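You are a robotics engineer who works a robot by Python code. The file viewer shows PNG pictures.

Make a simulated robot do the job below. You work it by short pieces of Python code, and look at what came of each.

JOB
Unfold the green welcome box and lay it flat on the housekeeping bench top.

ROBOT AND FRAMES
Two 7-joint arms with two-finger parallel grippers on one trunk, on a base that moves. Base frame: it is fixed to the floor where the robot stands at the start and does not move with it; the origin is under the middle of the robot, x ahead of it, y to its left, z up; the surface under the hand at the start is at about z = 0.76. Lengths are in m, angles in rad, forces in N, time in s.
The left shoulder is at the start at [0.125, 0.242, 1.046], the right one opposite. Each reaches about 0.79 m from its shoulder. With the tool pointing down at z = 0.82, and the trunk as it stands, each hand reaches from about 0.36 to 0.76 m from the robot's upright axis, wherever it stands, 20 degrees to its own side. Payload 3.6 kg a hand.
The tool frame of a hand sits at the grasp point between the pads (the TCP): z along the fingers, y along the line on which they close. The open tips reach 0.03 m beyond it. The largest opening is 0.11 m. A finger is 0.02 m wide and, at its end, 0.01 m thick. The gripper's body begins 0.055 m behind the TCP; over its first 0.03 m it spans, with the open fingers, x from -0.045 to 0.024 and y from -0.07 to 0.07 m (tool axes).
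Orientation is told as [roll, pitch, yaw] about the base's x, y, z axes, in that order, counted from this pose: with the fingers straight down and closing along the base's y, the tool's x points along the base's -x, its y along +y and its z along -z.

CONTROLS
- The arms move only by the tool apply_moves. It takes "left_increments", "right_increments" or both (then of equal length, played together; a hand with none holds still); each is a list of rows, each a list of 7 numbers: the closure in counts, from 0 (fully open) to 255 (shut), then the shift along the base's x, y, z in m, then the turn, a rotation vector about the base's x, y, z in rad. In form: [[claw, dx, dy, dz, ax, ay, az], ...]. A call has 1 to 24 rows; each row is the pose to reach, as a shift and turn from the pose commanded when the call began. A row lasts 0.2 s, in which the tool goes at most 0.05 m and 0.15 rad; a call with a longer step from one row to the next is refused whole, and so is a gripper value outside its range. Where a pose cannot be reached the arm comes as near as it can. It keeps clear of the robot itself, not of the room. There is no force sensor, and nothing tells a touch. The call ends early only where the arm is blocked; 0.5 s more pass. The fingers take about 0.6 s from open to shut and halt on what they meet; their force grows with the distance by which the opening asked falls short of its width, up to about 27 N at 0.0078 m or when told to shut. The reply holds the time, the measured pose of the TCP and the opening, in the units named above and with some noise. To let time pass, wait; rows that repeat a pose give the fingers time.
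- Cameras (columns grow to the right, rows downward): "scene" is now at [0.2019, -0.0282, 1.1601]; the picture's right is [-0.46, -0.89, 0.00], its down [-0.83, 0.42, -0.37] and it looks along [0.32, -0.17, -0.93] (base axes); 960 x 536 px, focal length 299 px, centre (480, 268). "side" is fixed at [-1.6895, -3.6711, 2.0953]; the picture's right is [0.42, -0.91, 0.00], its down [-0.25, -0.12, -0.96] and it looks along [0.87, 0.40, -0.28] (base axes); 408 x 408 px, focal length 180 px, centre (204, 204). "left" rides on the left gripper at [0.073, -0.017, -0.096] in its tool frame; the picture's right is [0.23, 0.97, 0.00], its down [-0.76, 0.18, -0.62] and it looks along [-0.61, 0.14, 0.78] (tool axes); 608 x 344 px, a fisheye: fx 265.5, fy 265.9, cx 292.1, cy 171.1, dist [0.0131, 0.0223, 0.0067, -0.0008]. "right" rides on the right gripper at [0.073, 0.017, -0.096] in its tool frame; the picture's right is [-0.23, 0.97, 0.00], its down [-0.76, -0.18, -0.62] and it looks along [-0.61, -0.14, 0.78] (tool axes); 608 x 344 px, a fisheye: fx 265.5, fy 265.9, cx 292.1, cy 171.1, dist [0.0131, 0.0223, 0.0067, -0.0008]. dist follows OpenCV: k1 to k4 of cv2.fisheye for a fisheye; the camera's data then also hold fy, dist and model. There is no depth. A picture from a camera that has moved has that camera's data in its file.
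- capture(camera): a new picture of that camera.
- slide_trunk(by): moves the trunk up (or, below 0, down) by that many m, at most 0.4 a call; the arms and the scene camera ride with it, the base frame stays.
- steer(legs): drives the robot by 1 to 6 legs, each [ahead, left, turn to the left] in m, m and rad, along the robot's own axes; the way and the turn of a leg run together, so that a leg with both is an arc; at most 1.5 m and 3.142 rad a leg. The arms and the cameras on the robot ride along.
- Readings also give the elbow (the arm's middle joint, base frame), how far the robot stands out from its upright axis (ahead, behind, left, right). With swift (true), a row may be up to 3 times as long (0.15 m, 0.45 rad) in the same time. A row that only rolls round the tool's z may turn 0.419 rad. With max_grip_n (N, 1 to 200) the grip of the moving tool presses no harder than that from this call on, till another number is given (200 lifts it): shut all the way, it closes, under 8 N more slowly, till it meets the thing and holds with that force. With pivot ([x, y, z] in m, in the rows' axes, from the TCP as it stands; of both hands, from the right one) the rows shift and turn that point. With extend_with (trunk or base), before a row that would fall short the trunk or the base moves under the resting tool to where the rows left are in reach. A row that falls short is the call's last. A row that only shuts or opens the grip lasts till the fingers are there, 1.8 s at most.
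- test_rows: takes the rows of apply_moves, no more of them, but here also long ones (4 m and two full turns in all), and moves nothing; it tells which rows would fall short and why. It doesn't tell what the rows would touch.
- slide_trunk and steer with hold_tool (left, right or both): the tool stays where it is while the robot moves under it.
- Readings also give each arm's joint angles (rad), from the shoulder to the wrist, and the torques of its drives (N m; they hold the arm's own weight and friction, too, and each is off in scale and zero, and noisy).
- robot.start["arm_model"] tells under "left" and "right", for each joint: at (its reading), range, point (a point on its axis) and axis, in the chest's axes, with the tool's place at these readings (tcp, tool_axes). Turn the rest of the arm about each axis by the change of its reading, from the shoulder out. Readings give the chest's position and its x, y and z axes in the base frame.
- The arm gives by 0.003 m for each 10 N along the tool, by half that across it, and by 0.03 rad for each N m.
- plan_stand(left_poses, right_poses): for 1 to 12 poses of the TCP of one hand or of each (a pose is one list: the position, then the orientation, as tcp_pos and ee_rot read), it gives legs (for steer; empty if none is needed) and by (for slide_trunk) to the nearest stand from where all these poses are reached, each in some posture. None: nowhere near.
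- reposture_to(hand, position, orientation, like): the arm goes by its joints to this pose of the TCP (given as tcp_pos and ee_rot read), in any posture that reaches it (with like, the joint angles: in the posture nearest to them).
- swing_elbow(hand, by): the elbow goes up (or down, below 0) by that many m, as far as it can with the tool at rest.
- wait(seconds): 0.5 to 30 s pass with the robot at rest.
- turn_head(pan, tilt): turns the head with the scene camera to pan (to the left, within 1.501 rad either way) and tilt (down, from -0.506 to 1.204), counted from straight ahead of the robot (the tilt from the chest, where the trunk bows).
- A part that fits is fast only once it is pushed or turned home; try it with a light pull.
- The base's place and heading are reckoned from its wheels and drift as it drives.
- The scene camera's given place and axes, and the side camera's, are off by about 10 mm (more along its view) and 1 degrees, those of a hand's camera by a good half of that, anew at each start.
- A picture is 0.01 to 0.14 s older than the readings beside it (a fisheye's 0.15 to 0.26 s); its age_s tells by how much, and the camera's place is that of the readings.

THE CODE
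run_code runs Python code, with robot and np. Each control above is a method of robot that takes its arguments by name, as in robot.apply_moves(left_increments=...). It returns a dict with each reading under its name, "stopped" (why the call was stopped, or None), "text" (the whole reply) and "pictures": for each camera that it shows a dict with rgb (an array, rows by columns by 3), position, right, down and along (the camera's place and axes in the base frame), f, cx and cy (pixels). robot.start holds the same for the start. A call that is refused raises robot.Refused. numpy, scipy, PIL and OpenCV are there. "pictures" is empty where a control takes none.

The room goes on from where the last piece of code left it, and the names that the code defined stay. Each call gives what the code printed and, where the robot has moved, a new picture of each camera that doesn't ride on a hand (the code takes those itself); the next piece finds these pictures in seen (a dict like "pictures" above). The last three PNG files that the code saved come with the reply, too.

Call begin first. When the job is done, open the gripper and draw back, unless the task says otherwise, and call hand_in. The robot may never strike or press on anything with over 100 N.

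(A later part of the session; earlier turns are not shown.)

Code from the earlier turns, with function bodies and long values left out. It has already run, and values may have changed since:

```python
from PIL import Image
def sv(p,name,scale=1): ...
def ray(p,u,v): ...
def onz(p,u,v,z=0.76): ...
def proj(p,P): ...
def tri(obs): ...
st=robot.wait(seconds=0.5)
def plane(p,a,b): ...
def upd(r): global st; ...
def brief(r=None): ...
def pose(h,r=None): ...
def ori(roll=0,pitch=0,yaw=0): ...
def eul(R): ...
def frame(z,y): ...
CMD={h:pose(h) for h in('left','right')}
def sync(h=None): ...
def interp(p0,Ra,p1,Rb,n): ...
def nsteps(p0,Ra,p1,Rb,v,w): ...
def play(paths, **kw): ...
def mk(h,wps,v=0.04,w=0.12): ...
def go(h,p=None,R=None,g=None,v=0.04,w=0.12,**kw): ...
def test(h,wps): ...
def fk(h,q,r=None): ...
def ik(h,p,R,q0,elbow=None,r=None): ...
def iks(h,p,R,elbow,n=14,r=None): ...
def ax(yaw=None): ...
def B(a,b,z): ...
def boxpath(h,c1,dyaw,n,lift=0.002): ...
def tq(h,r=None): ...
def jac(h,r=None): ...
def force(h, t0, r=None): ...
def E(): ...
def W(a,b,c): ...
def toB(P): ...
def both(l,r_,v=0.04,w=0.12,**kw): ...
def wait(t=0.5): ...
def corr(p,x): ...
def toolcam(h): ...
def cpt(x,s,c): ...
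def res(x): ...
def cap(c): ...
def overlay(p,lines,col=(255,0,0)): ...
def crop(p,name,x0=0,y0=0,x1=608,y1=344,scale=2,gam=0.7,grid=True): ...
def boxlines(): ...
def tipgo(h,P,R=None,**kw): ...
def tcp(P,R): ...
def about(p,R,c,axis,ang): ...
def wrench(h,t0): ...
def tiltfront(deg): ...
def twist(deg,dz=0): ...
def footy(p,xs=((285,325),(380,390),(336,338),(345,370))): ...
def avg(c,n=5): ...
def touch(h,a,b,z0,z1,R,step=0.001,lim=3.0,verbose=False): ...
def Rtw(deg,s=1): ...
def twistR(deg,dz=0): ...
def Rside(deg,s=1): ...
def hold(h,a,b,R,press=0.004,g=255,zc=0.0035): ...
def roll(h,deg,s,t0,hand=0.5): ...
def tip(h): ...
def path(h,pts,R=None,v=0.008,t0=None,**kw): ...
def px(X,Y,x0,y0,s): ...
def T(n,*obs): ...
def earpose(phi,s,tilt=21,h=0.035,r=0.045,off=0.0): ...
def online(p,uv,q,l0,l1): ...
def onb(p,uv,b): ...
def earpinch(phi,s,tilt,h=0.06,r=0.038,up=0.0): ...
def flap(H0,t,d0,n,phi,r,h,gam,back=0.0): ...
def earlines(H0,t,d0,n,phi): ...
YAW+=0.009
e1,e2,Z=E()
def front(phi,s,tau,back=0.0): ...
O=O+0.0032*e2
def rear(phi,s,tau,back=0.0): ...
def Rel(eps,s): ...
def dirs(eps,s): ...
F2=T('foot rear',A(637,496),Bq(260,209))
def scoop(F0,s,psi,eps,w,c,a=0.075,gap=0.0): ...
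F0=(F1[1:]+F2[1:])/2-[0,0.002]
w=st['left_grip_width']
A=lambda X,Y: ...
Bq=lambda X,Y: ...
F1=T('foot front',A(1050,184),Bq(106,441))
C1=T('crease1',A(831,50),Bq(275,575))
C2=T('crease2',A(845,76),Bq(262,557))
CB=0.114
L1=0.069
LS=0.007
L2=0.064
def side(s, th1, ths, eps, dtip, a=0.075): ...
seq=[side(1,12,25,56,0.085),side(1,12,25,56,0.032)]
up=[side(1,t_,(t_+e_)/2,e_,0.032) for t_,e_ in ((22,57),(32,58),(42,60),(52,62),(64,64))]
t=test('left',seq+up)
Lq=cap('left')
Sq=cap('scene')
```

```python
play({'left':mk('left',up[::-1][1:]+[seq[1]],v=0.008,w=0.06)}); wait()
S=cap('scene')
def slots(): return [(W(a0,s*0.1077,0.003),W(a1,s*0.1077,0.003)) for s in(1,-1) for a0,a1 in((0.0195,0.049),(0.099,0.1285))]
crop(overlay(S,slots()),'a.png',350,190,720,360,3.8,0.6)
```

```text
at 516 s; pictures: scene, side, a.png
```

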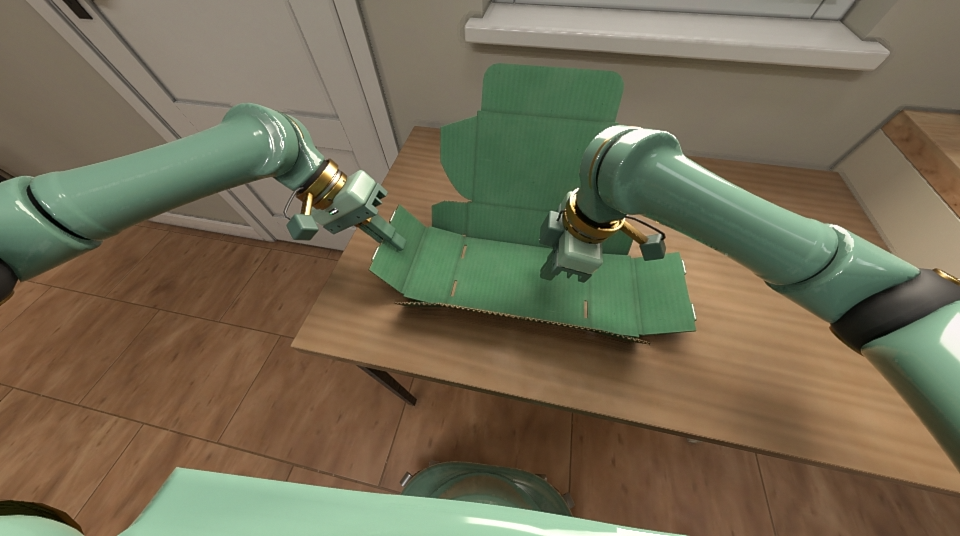

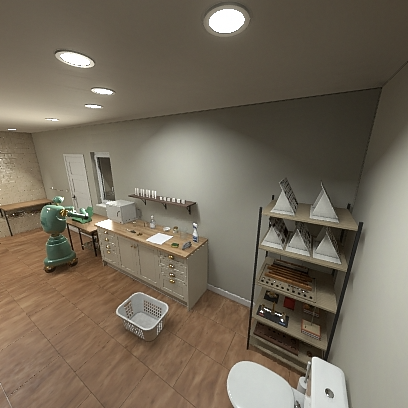

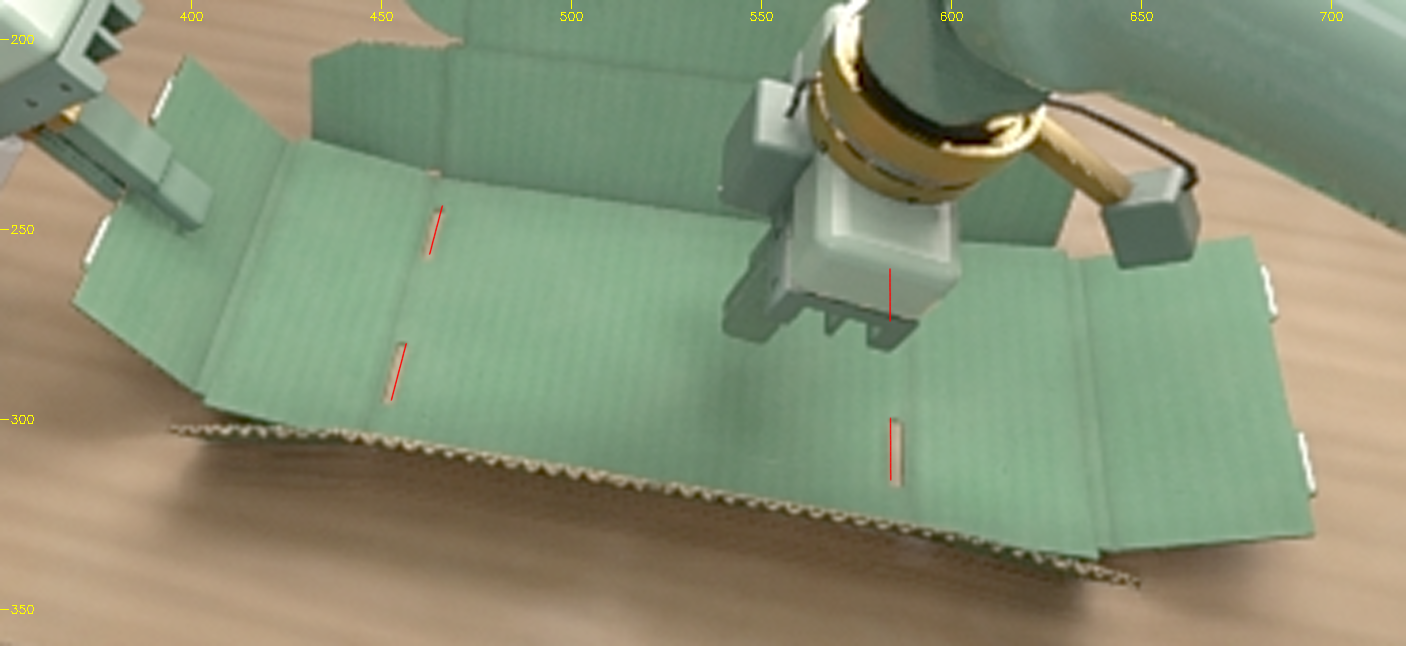

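```python
tR0=hold('right',0.075,-0.005,Rside(12,-1),press=0.005)
wait(); tL0=tq('left')
for x in up:
    go('left',*x,v=0.008,w=0.06); print(st['left_grip_width'],force('right',tR0),toB(pose('left')[0])-toB(x[0]))
wait(); Lq=cap('left'); Sq=cap('scene'); crop(Lq,'a.png',180,0,420,200,4,0.6); crop(Sq,'b.png',350,180,520,320,5,0.6)
```

```text
dev right [0.0009 0.0007 0.0038] 0.007
hold right [ 0.0759 -0.0043  0.0047] [ -0.5  -0.4 -11.2]
0.0027 [ -0.5   0.6 -11.3] [-0.0022  0.0004  0.    ]
0.0027 [-1.7 -0.7 -9.7] [-0.0015  0.0004 -0.0007]
0.0027 [-1.5  0.1 -9.5] [-0.0014  0.002  -0.0002]
0.0027 [ -1.1   0.1 -10.1] [-0.002  -0.0001 -0.0011]
  dev left [-0.0031  0.0014  0.0004] 0.009
0.0027 [  0.1   0.9 -10.5] [-0.0032  0.0011  0.0004]
at 526 s; pictures: scene, side, a.png, b.png
```

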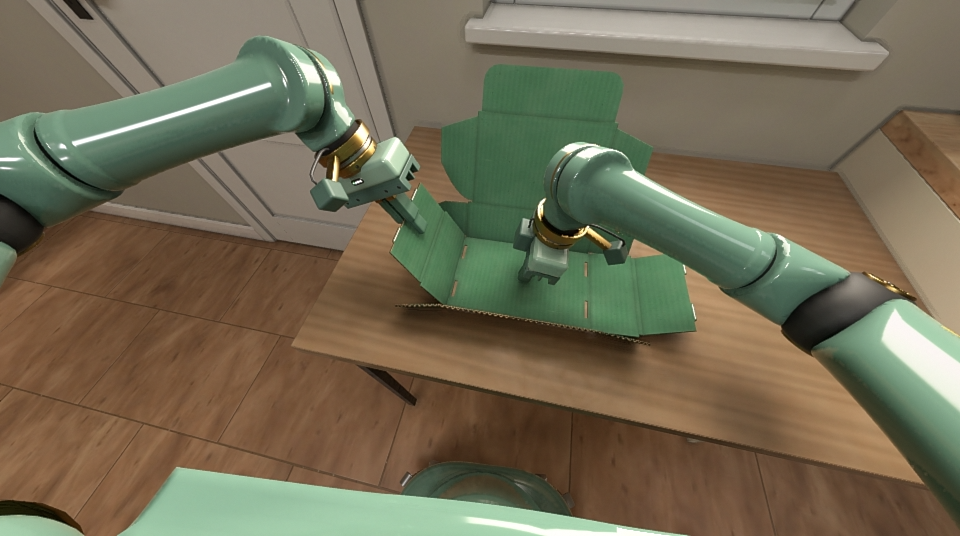

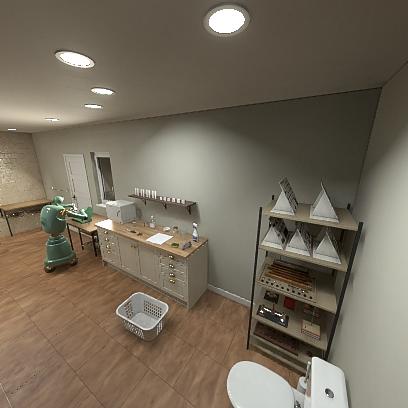

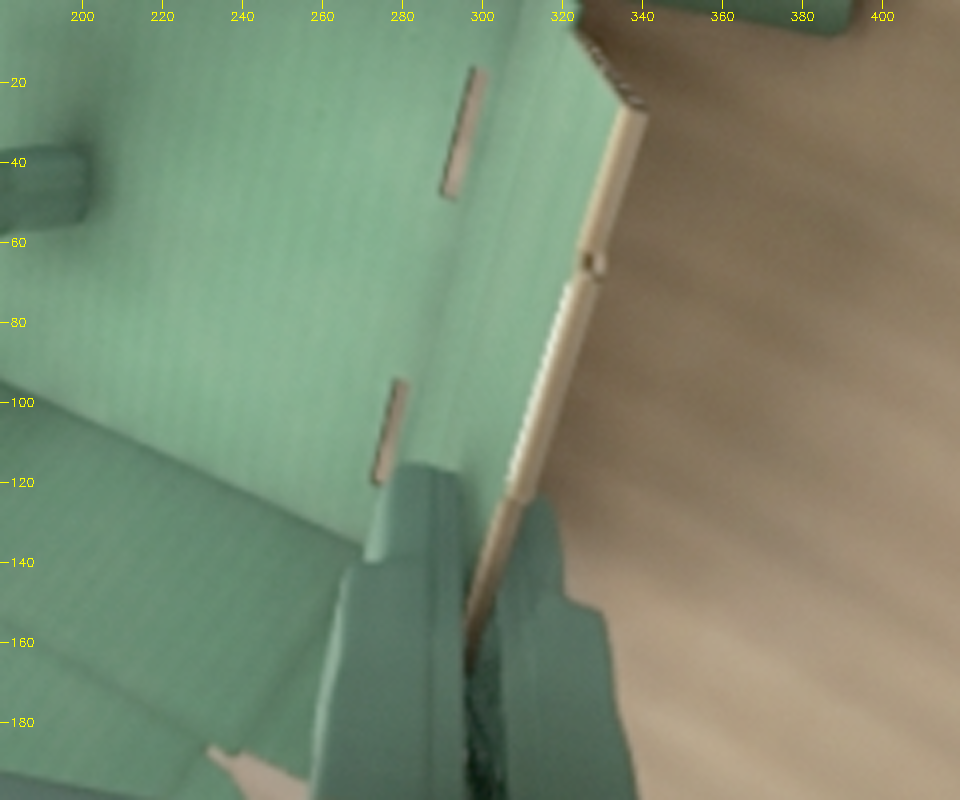

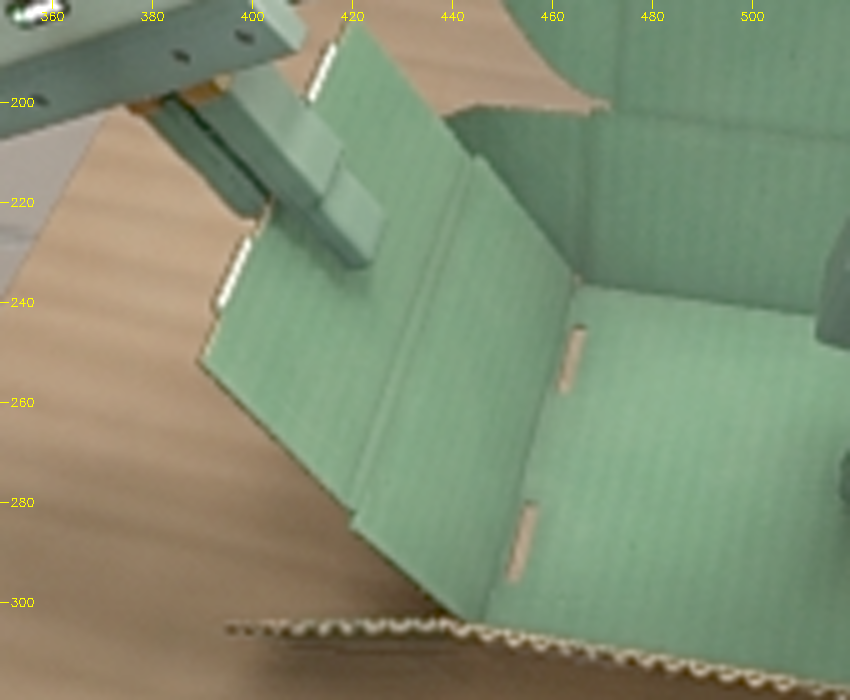

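```python
def grip(h,n):
    go(h,g=245); go(h,g=255,max_grip_n=n); wait(); w=st[h+'_grip_width']; print('grip',w); return w
go('left',g=222); go('left',*side(1,64,64,64,-0.005),v=0.008); wait(); print(tip('left'),force('right',tR0))
grip('left',14); Sa_=cap('scene')
play({'left':mk('left',[side(1,64,e_,e_,-0.005) for e_ in (56,48,41)],v=0.008,w=0.05)}); wait(); print(st['left_grip_width'],force('right',tR0)); Sb_=cap('scene')
play({'left':mk('left',[side(1,64,e_,e_,-0.005) for e_ in (50,60)],v=0.008,w=0.05)})
go('left',g=222); go('left',*side(1,64,60,60,0.018),v=0.008); grip('left',8)
play({'left':mk('left',[side(1,64,a_,e_,0.018) for a_,e_ in ((55,50),(50,40),(47,31),(46,23))],v=0.008,w=0.05)}); wait(); print(st['left_grip_width'],force('right',tR0)); Sc_=cap('scene')
Image.fromarray(np.hstack([crop(p,None,365,180,475,315,4.5,0.6) for p in (Sa_,Sb_,Sc_)])).save('a.png')
```

```text
dev left [-0.0013  0.002   0.0019] 0.019
[0.0738 0.1475 0.0671] [  1.8   6.2 -10.5]
  dev left [-0.0013  0.002   0.002 ] 0.019
  dev left [-0.0012  0.0024  0.0021] 0.019
grip 0.026
  dev left [-0.0023  0.0054  0.002 ] 0.031
0.0288 [  1.4   7.  -11.1]
  dev left [-0.0002  0.0031  0.0005] 0.009
grip 0.0106
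0.0152 [ -0.6   4.5 -10.7]
at 544 s; pictures: scene, side, a.png
```

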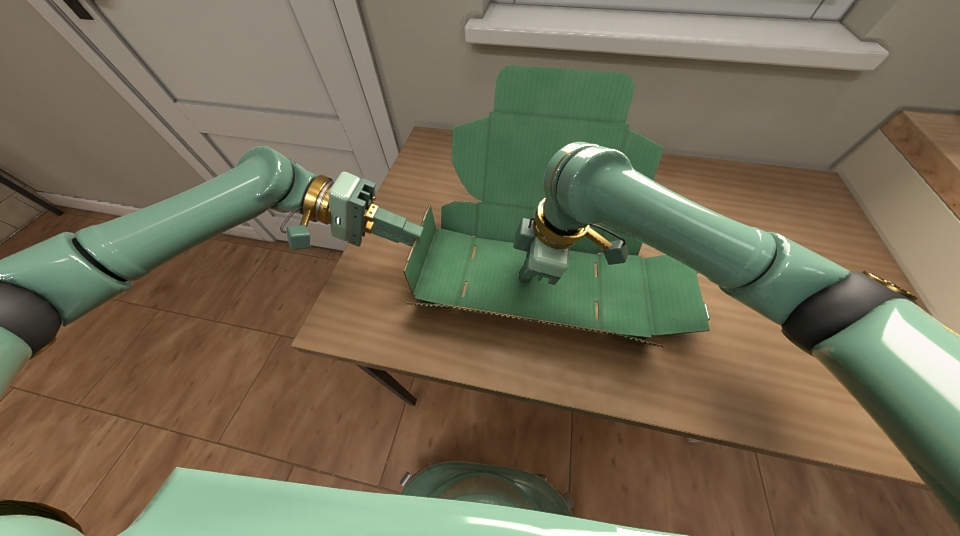

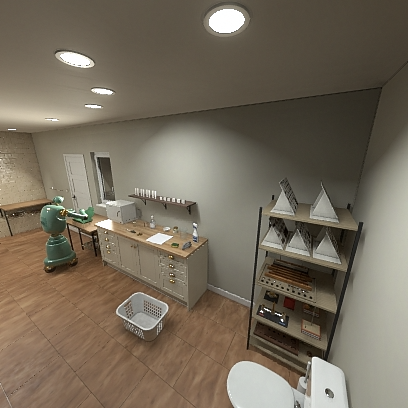

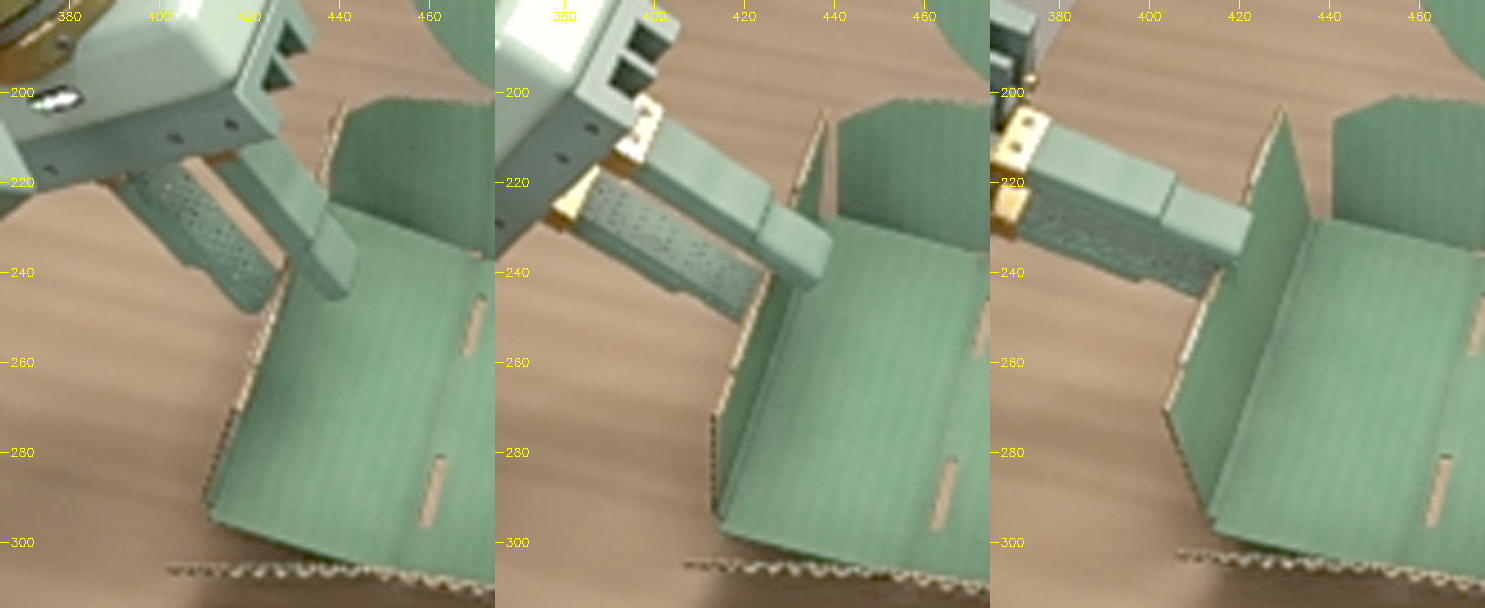

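```python
go('left',g=120); p,R=CMD['left']; go('left',p-R.as_matrix()[:,2]*0.05+[0,0,0.01],v=0.02)
tipgo('right',W(0.075,-0.005,0.012),v=0.006)
tipgo('left',W(0.075,0.20,0.14),Rel(65,1)); wait()
Lq=cap('left'); Sq=cap('scene'); crop(Lq,'a.png',150,0,450,200,4,0.6); crop(Sq,'b.png',380,190,620,330,5.5,0.6)
```

```text
at 552 s; pictures: scene, side, a.png, b.png
```

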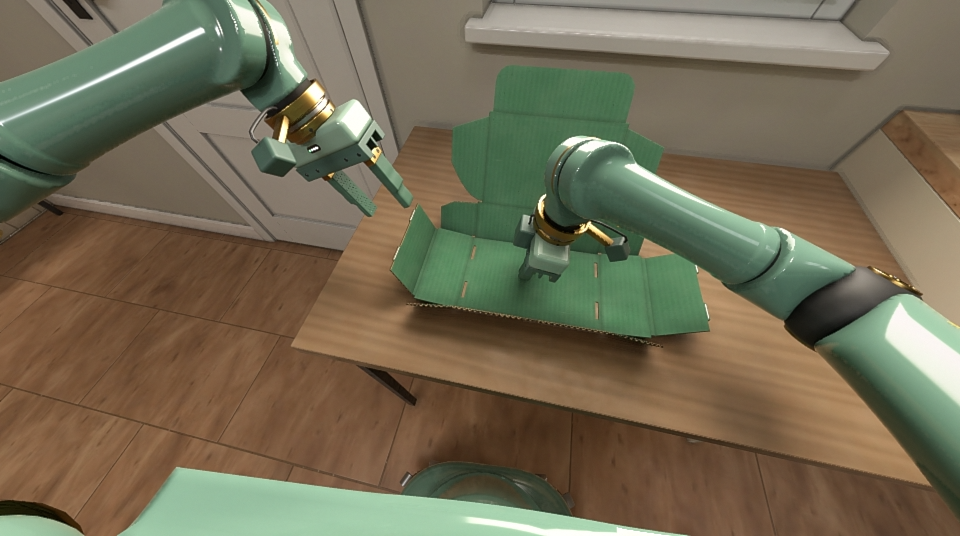

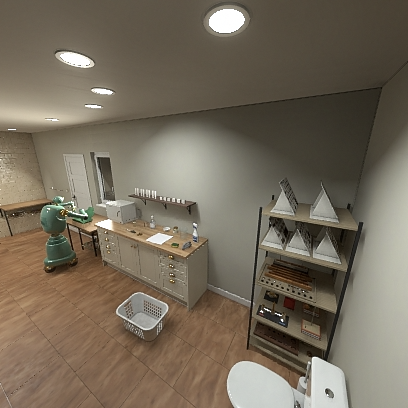

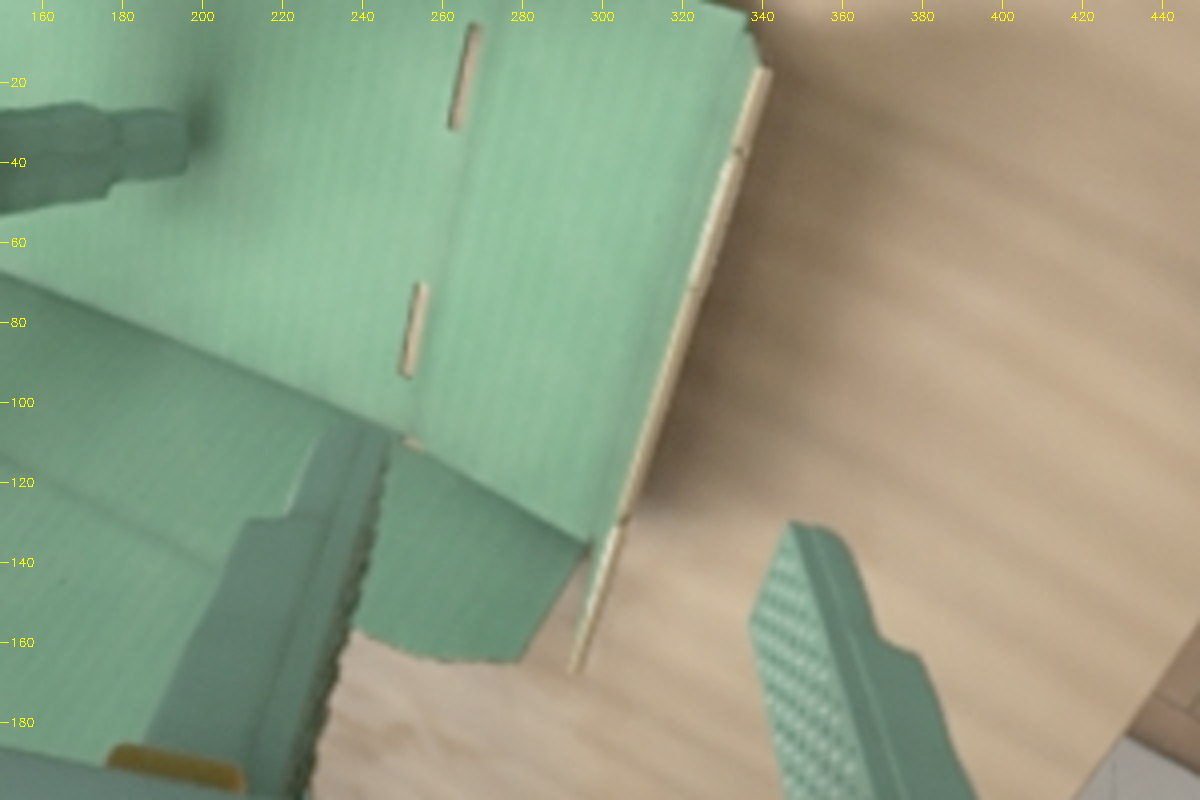

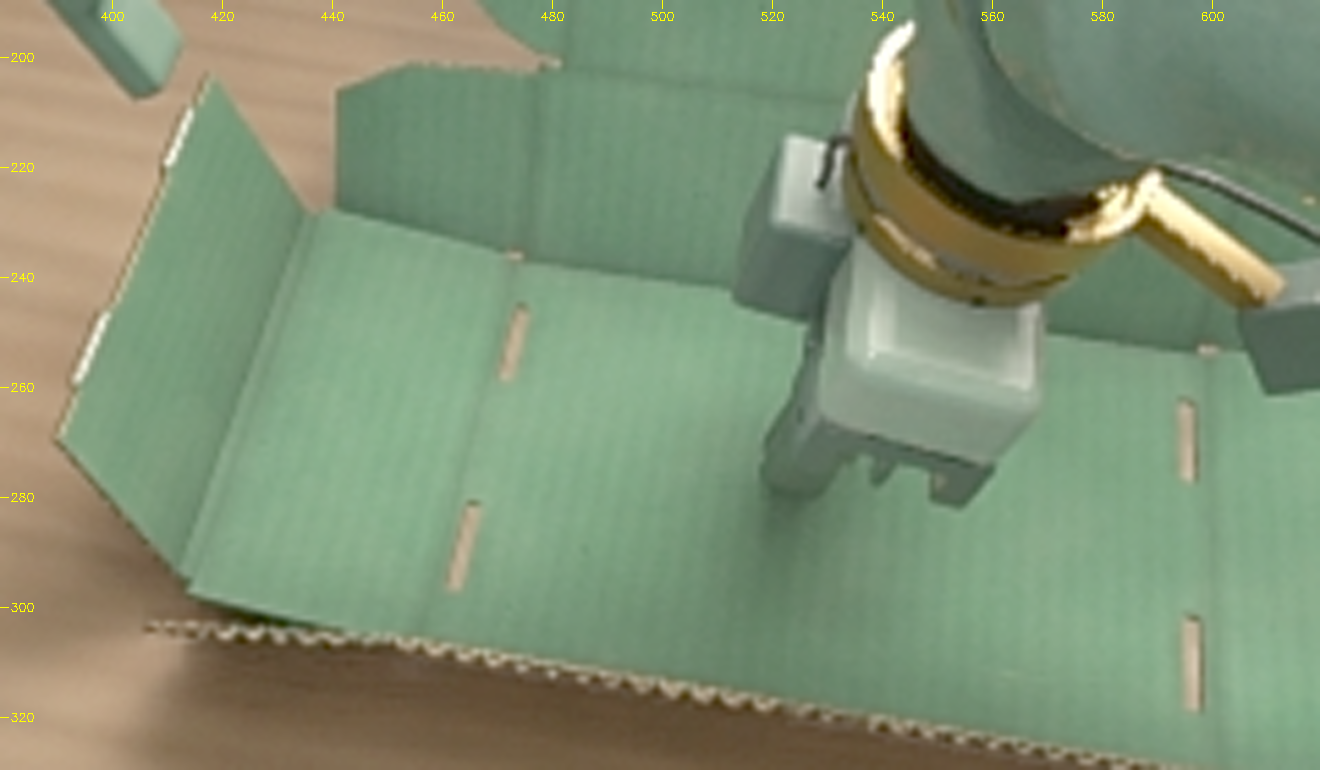

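```python
def refit(S,pts):
    global O,YAW,e1,e2,Z
    # pts: left front, left rear, right front, right rear
    M=np.array([[0.034,0.1085],[0.114,0.1085],[0.034,-0.1085],[0.114,-0.1085]]); keep=[i for i,p in enumerate(pts) if p]
    P=np.array([onz(S,*pts[i],0.763)[:2] for i in keep]); M=M[keep]
    a=M-M.mean(0); b=P-P.mean(0); YAW=np.arctan2((a[:,0]*b[:,1]-a[:,1]*b[:,0]).sum(),(a*b).sum())
    Rm=np.array([[np.cos(YAW),-np.sin(YAW)],[np.sin(YAW),np.cos(YAW)]]); O=np.array([*(P.mean(0)-Rm@M.mean(0)),0.76]); e1,e2,Z=E()
    print('O',O,YAW,(M@Rm.T+O[:2]-P).round(4).ravel())
f=lambda X,Y:px(X,Y,380,190,5.5)
refit(Sq,[f(465,545),f(514,342),f(1192,663),f(1188,440)])
A=lambda X,Y:(Lq,*px(X,Y,150,0,4)); Bq=lambda X,Y:(Sq,*f(X,Y))
F1=T('foot front',A(763,70),Bq(58,438)); F2=T('foot rear',A(577,672),Bq(210,76)); C1=T('crease1',A(750,12),Bq(188,592)); T('slot',A(464,77),Bq(465,545))
CB=0.115
th1=np.degrees(np.arctan2(C1[2]-0.002,C1[1]-CB)); Fm=(F1+F2)/2
def fit_eps(s,th1,Fm):
    es=np.arange(0,130,0.5); d=[np.linalg.norm((toB(side(s,th1,(th1+e)/2,e,L2-0.0296)[0])-Fm)[1:]) for e in es]; i=np.argmin(d); return es[i],d[i]
print(th1,fit_eps(1,th1,Fm))
```

```text
O [ 0.2814 -0.0419  0.76  ] -0.0903612847640714 [-0.001  -0.0006  0.0008 -0.0012 -0.0005  0.0008  0.0007  0.001 ]
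foot front [0.0071 0.2096 0.0796] [0.0002, 0.0002]
foot rear [0.1433 0.2095 0.0791] [0.0005, 0.0005]
crease1 [-0.0009  0.1852  0.0129] [0.0004, 0.0004]
slot [0.036  0.1096 0.001 ] [0.0, 0.0]
8.824766892138788 (np.float64(71.5), np.float64(0.0021601793606648104))
at 552 s; pictures: none, as the robot has not moved
```

```python
tR0=hold('right',0.075,0.0,Rside(12,-1),press=0.005)
def sd(s,t_,e_,d=0.03): return side(s,t_,(t_+e_)/2,e_,d)
seq=[sd(1,9,71,0.09),sd(1,9,71)]
mv=[sd(1,*x) for x in ((20,72),(32,72),(44,71),(56,70),(68,68),(78,65),(84,63),(80,54),(75,43),(70,30))]
t=test('left',seq+mv); assert 'short' not in t
play({'left':mk('left',[seq[0]+(170,)],v=0.03)}); play({'left':mk('left',seq[1:],v=0.012)})
go('left',g=220); w=grip('left',8); assert 0.0015<w<0.005
play({'left':mk('left',mv[:7],v=0.008,w=0.06)}); wait(); print(st['left_grip_width'],force('right',tR0)); Sa_=cap('scene')
play({'left':mk('left',mv[7:],v=0.008,w=0.06)}); wait(); print(st['left_grip_width'],force('right',tR0)); Sb_=cap('scene')
Image.fromarray(np.hstack([crop(p,None,380,180,490,315,6,0.6) for p in (Sa_,Sb_)])).save('a.png')
```

```text
dev right [-0.0006 -0.0006  0.0046] 0.009
hold right [ 0.0745 -0.0008  0.0055] [-1.3 -0.1 -8. ]
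every row is in reach
grip 0.0025
0.0026 [  1.4   0.3 -10.4]
0.0026 [ 1.3 -0.3 -8.7]
at 570 s; pictures: scene, side, a.png
```

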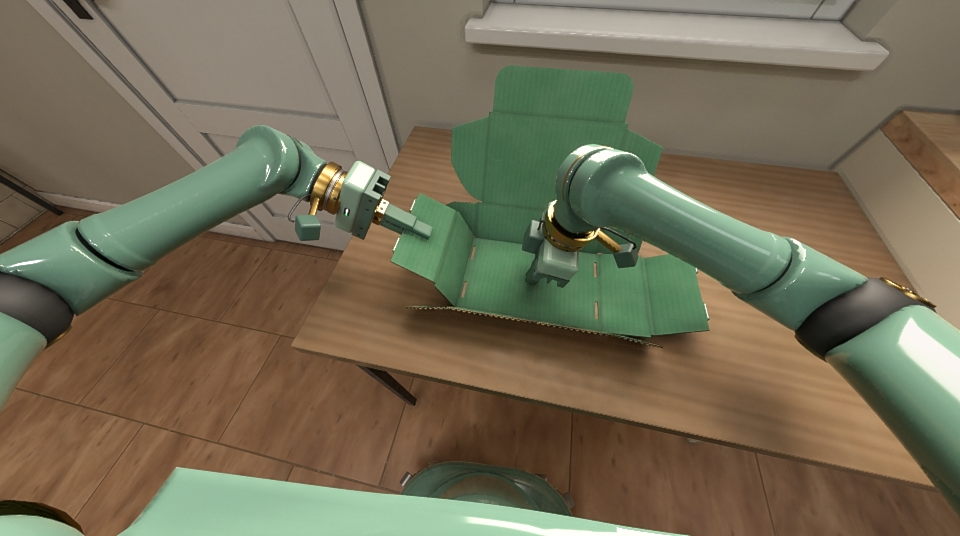

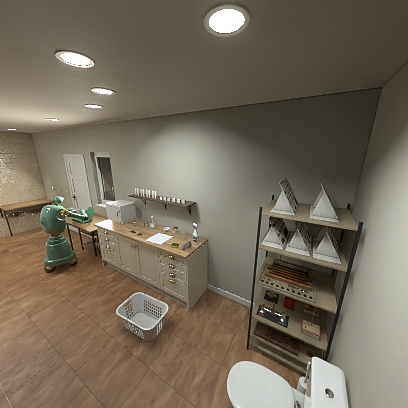

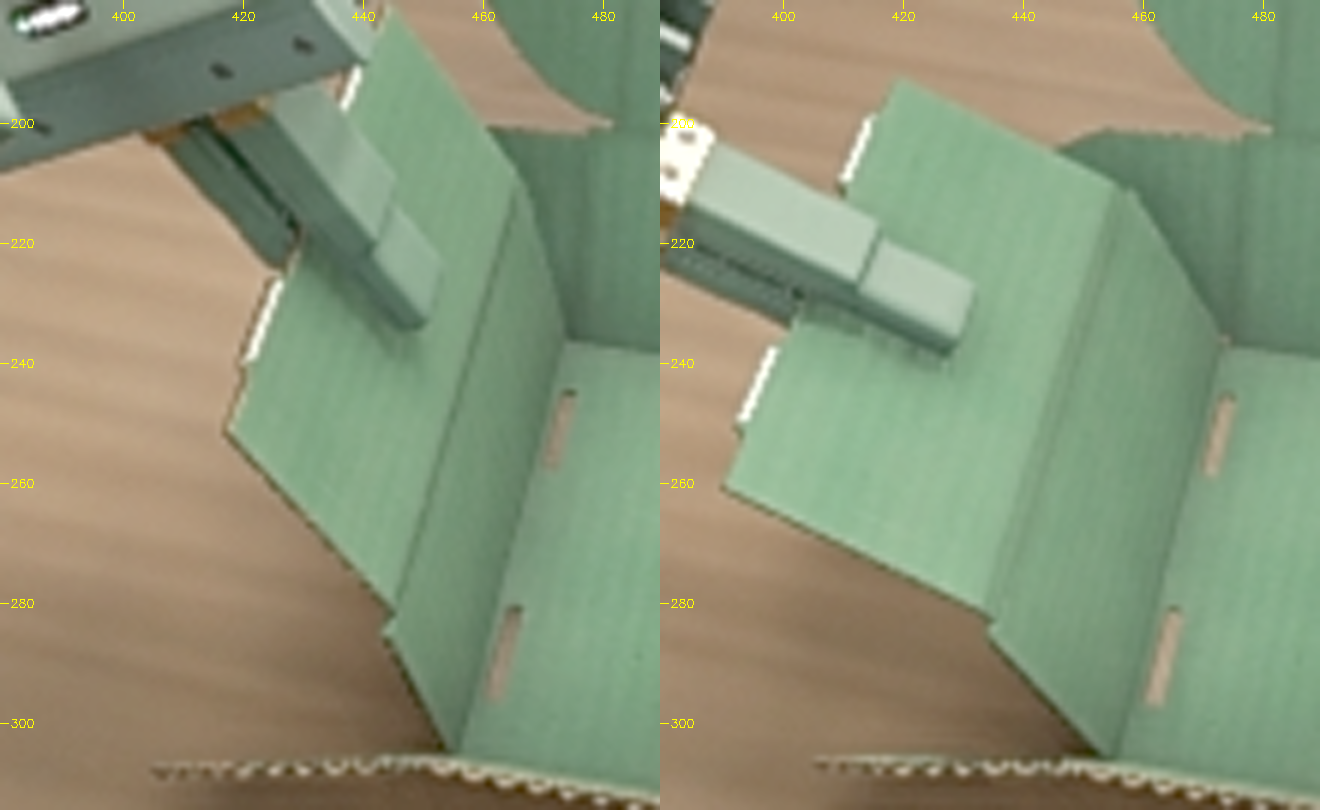

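```python
play({'left':mk('left',[sd(1,*x) for x in ((65,38),(58,46),(52,50))],v=0.008,w=0.06)})
go('left',g=110); p,R=CMD['left']; go('left',p-R.as_matrix()[:,2]*0.06,v=0.02); wait()
go('left',W(0.05,0.19,0.19),Rel(80,1)); wait()
Lq=cap('left'); Sq=cap('scene'); crop(Lq,'a.png',170,0,430,200,5,0.6); crop(Sq,'b.png',380,180,490,315,7,0.6)
```

```text
at 577 s; pictures: scene, side, a.png, b.png
```

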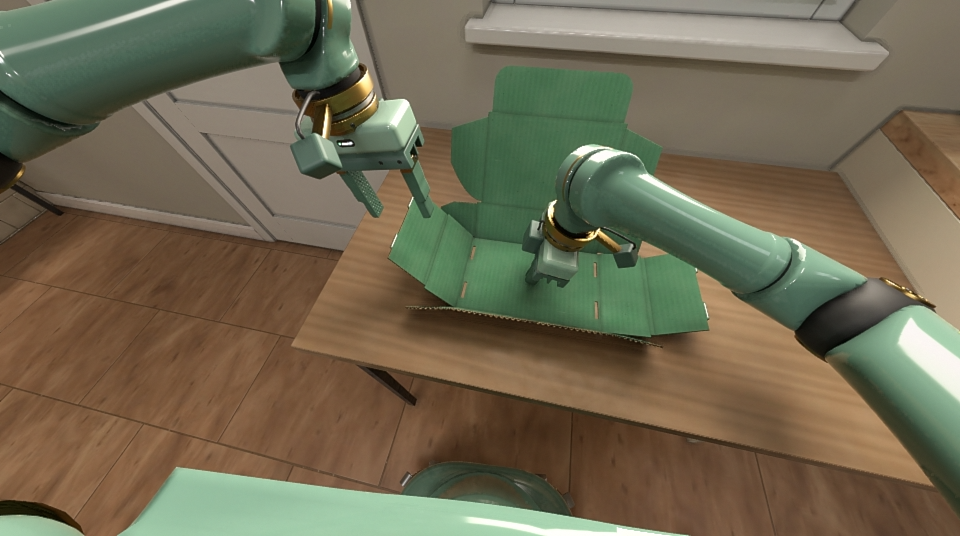

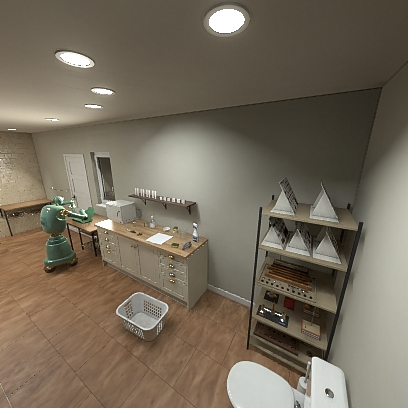

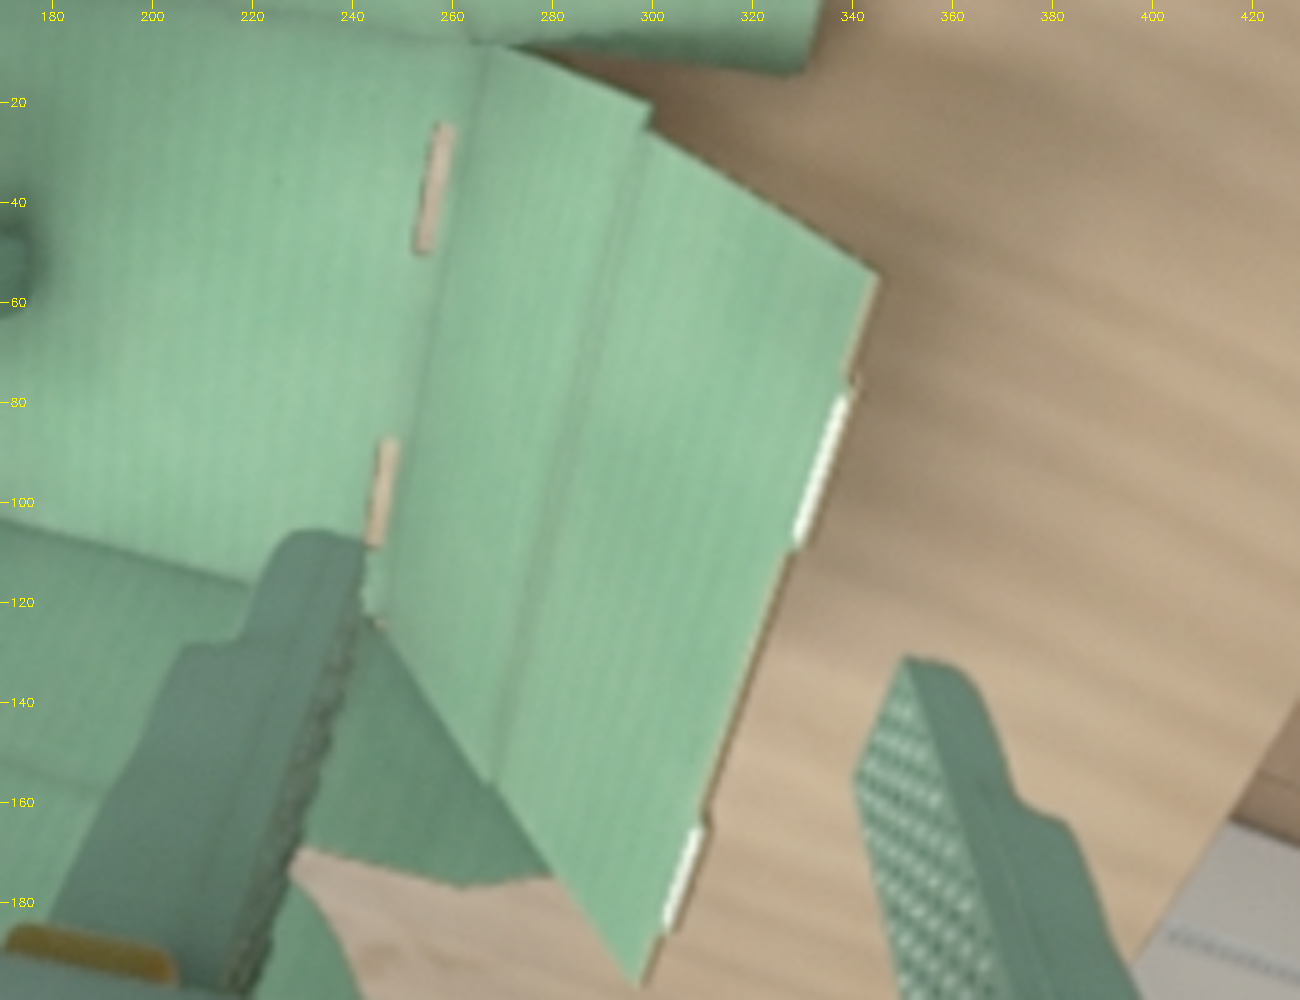

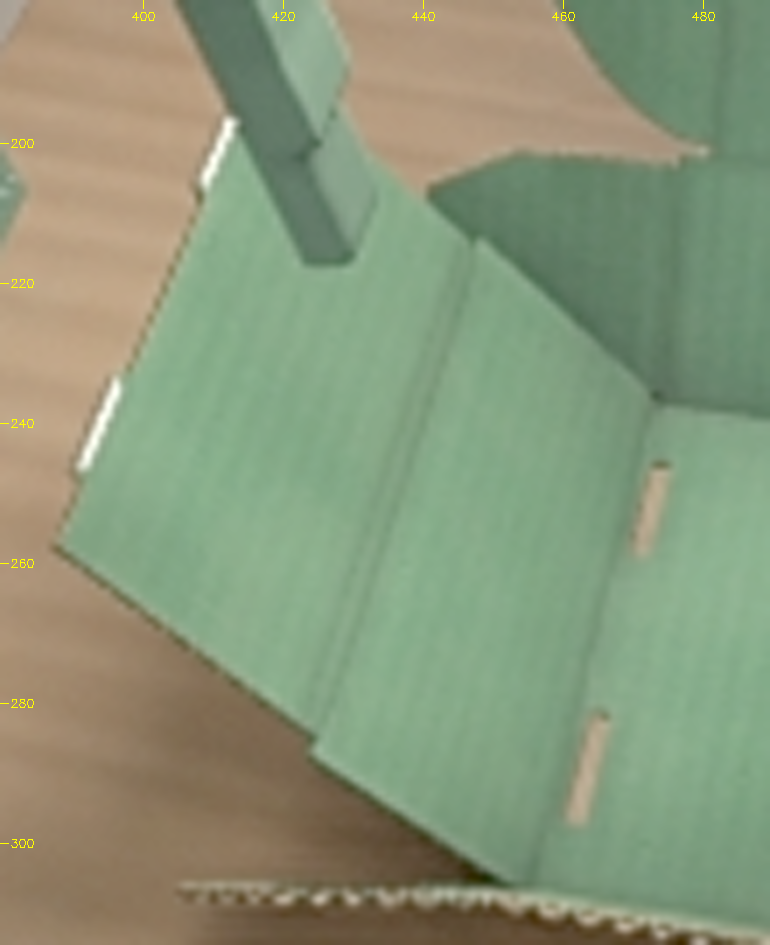

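```python
brief()
S=cap('scene')
crop(S,'s0.png',300,60,800,460,2,1.0) if False else None
```

```text
t 576.6 stopped None
  left [0.3469, 0.1438, 0.9499] [-0.172, -0.01, -0.087] w 0.0632 q [1.855, 0.77, -1.393, 2.026, 2.349, -1.916, 1.803]
  right [0.3544, -0.0543, 0.7944] [-0.003, -0.217, 1.478] w 0.0 q [1.234, 0.456, -1.164, 1.887, 1.78, -1.97, 0.431]
at 577 s; pictures: none, as the robot has not moved
```

```python
S=cap('scene'); crop(S,'s0.png',280,60,800,460,2,0.9)
Lp=cap('left'); crop(Lp,'l0.png',scale=1)
Rp=cap('right'); crop(Rp,'r0.png',scale=1)
print(st['left_elbow'] if 'left_elbow' in st else list(st.keys()))
print(L1,LS,L2,CB)
```

```text
[0.2344, 0.4365, 1.0884]
0.069 0.007 0.064 0.115
at 577 s; pictures: s0.png, l0.png, r0.png
```

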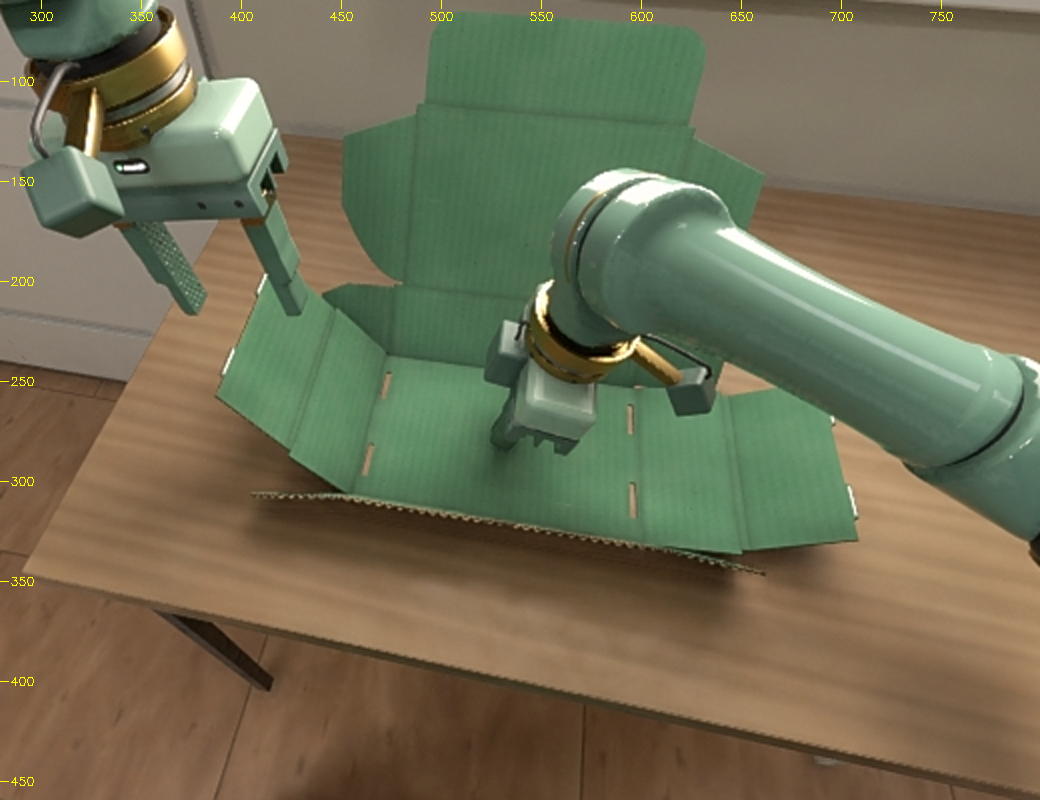

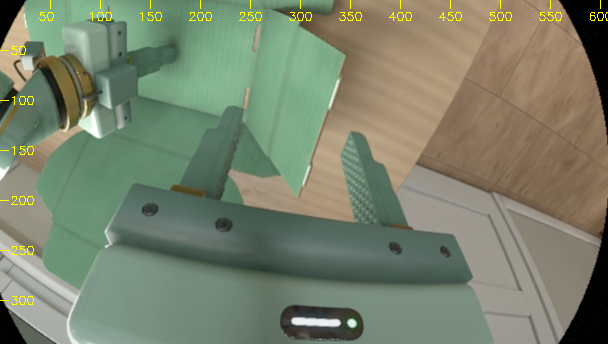

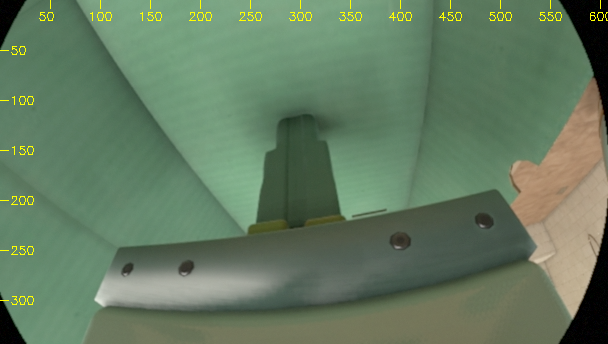

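```python
R=Rtw(0)
go('left',W(0.065,0.19,0.19),R,g=255,v=0.03)
tipgo('left',W(0.072,0.175,0.125),R,v=0.02); wait(); tL0=tq('left')
path('left',[(0.072,0.178,0.095),(0.072,0.195,0.072),(0.072,0.212,0.045),(0.072,0.222,0.02)],R,v=0.012,t0=tL0)
wait(); print(force('left',tL0), force('right',tR0))
path('left',[(0.072,0.225,0.008)],R,v=0.006,t0=tL0)
path('left',[(0.072,0.225,0.001)],R,v=0.004,t0=tL0)
S=cap('scene'); crop(S,'s0.png',280,60,800,460,2,0.9)
Lp=cap('left'); crop(Lp,'l0.png',scale=2)
brief()
```

```text
dev left [-0.0025 -0.0017  0.0003] 0.007
left [0.0719 0.2233 0.0201] [-1.4  0.3 -0.9]
[-1.4  0.   0.1] [ 0.5 -1.  -8.2]
left [0.0709 0.2249 0.008 ] [-1.8  0.5  0.5]
left [0.0702 0.2253 0.003 ] [  0.9  -1.7 -10. ]
t 584.5 stopped None
  left [0.3716, 0.1761, 0.7926] [0.003, -0.004, -0.085] w 0.0 q [1.567, 0.737, -1.539, 1.902, 1.901, -1.81, 1.653]
  right [0.3544, -0.0544, 0.7944] [-0.003, -0.217, 1.479] w 0.0 q [1.232, 0.456, -1.164, 1.887, 1.777, -1.97, 0.429]
at 585 s; pictures: scene, side, s0.png, l0.png
```

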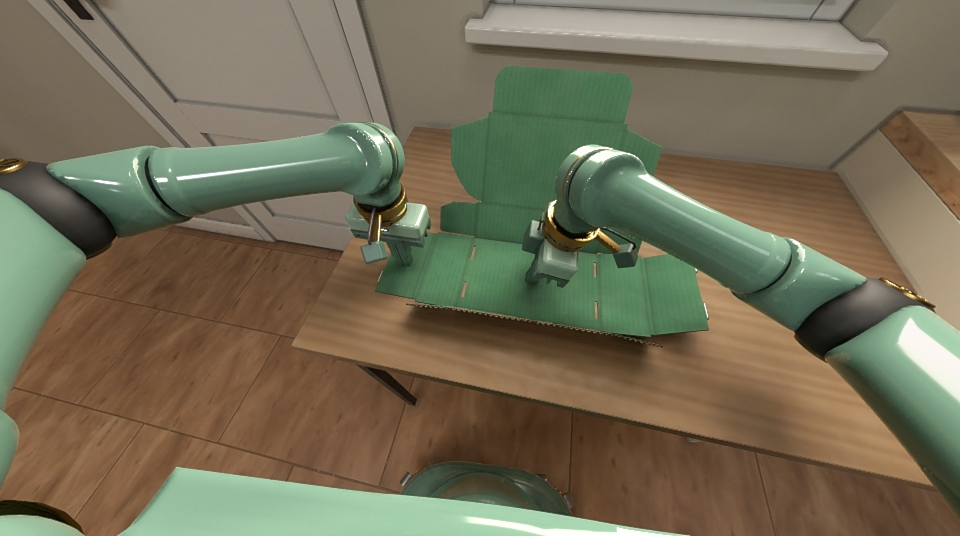

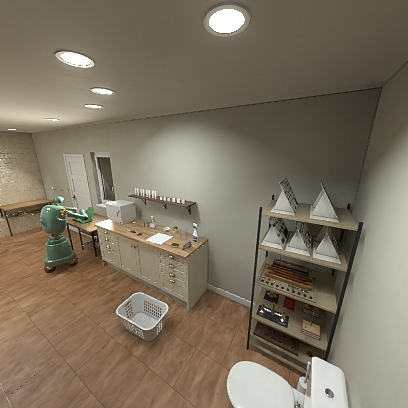

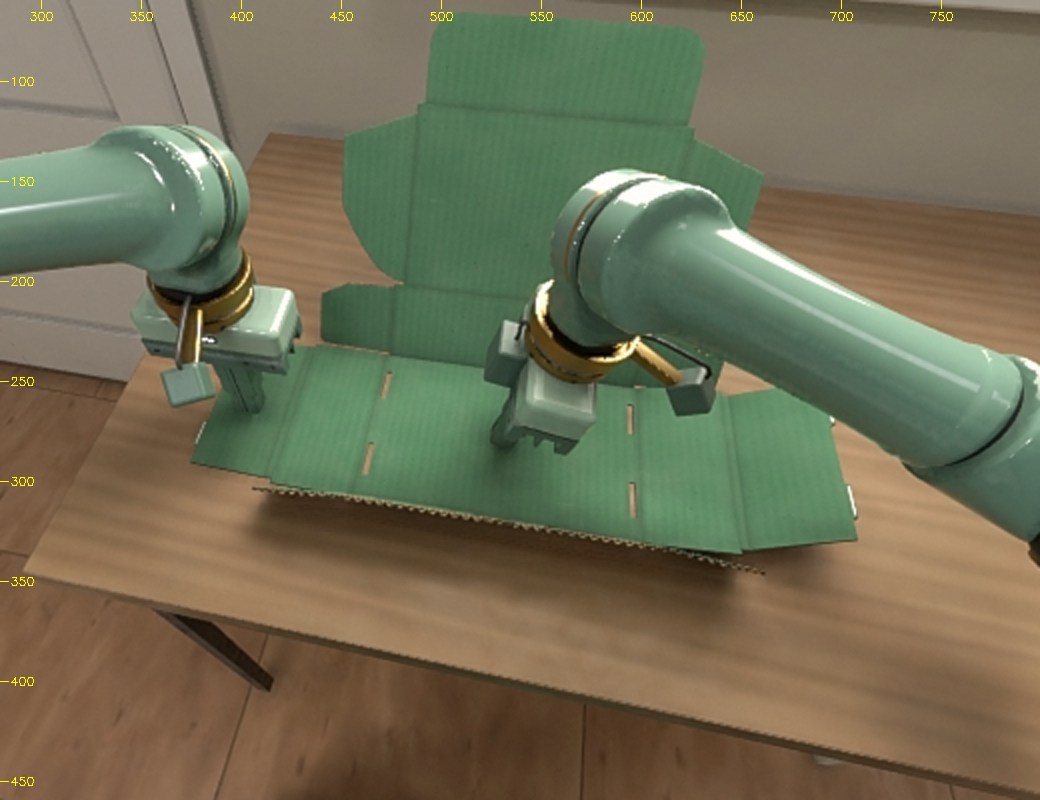

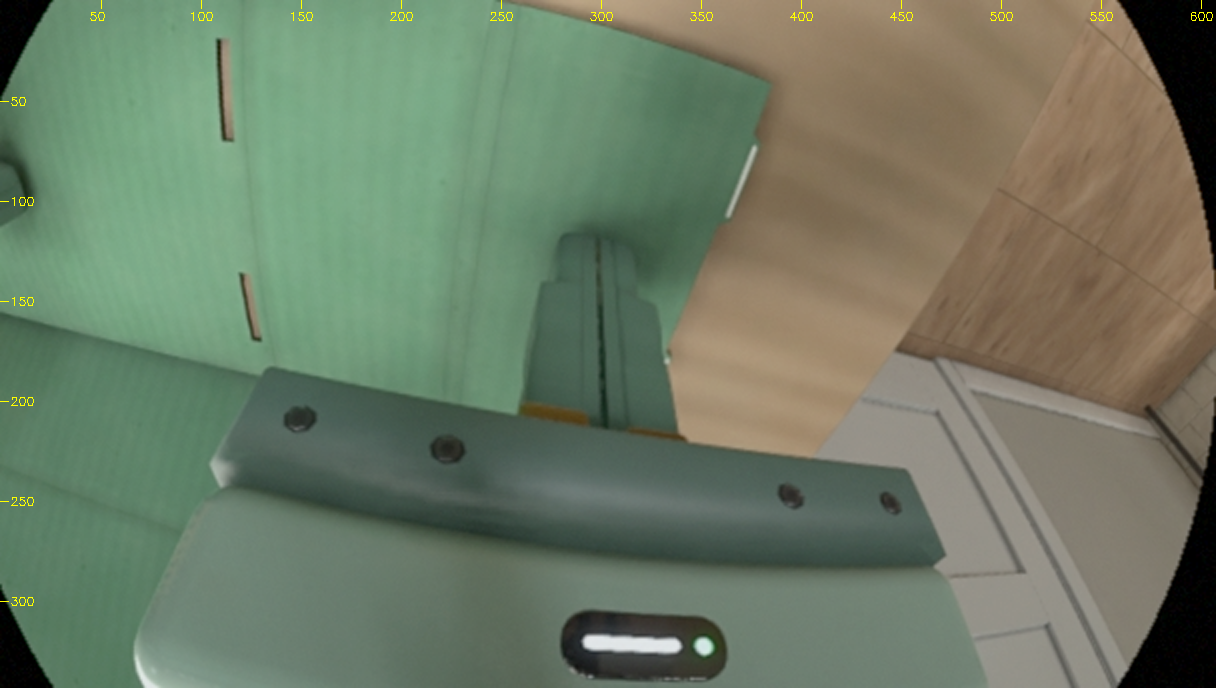

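```python
wait(1.0)
path('left',[(0.072,0.222,0.03),(0.072,0.188,0.03),(0.072,0.188,0.012)],R,v=0.012); wait(); tL0=tq('left')
path('left',[(0.072,0.188,0.001)],R,v=0.004,t0=tL0); wait(1.0)
path('left',[(0.072,0.188,0.04)],R,v=0.01)
tipgo('left',W(0.11,0.23,0.10),R,v=0.03); wait()
S=cap('scene'); crop(S,'s0.png',350,200,510,340,6,0.9)
Lp=cap('left'); crop(Lp,'l0.png',scale=2)
```

```text
left [0.0711 0.1884 0.0116] 
  dev left [0.0005 0.0009 0.0034] 0.005
left [0.0724 0.1891 0.0048] [ 2.3 -3.9 -9.5]
left [0.0705 0.1872 0.0391]
at 593 s; pictures: scene, side, s0.png, l0.png
```

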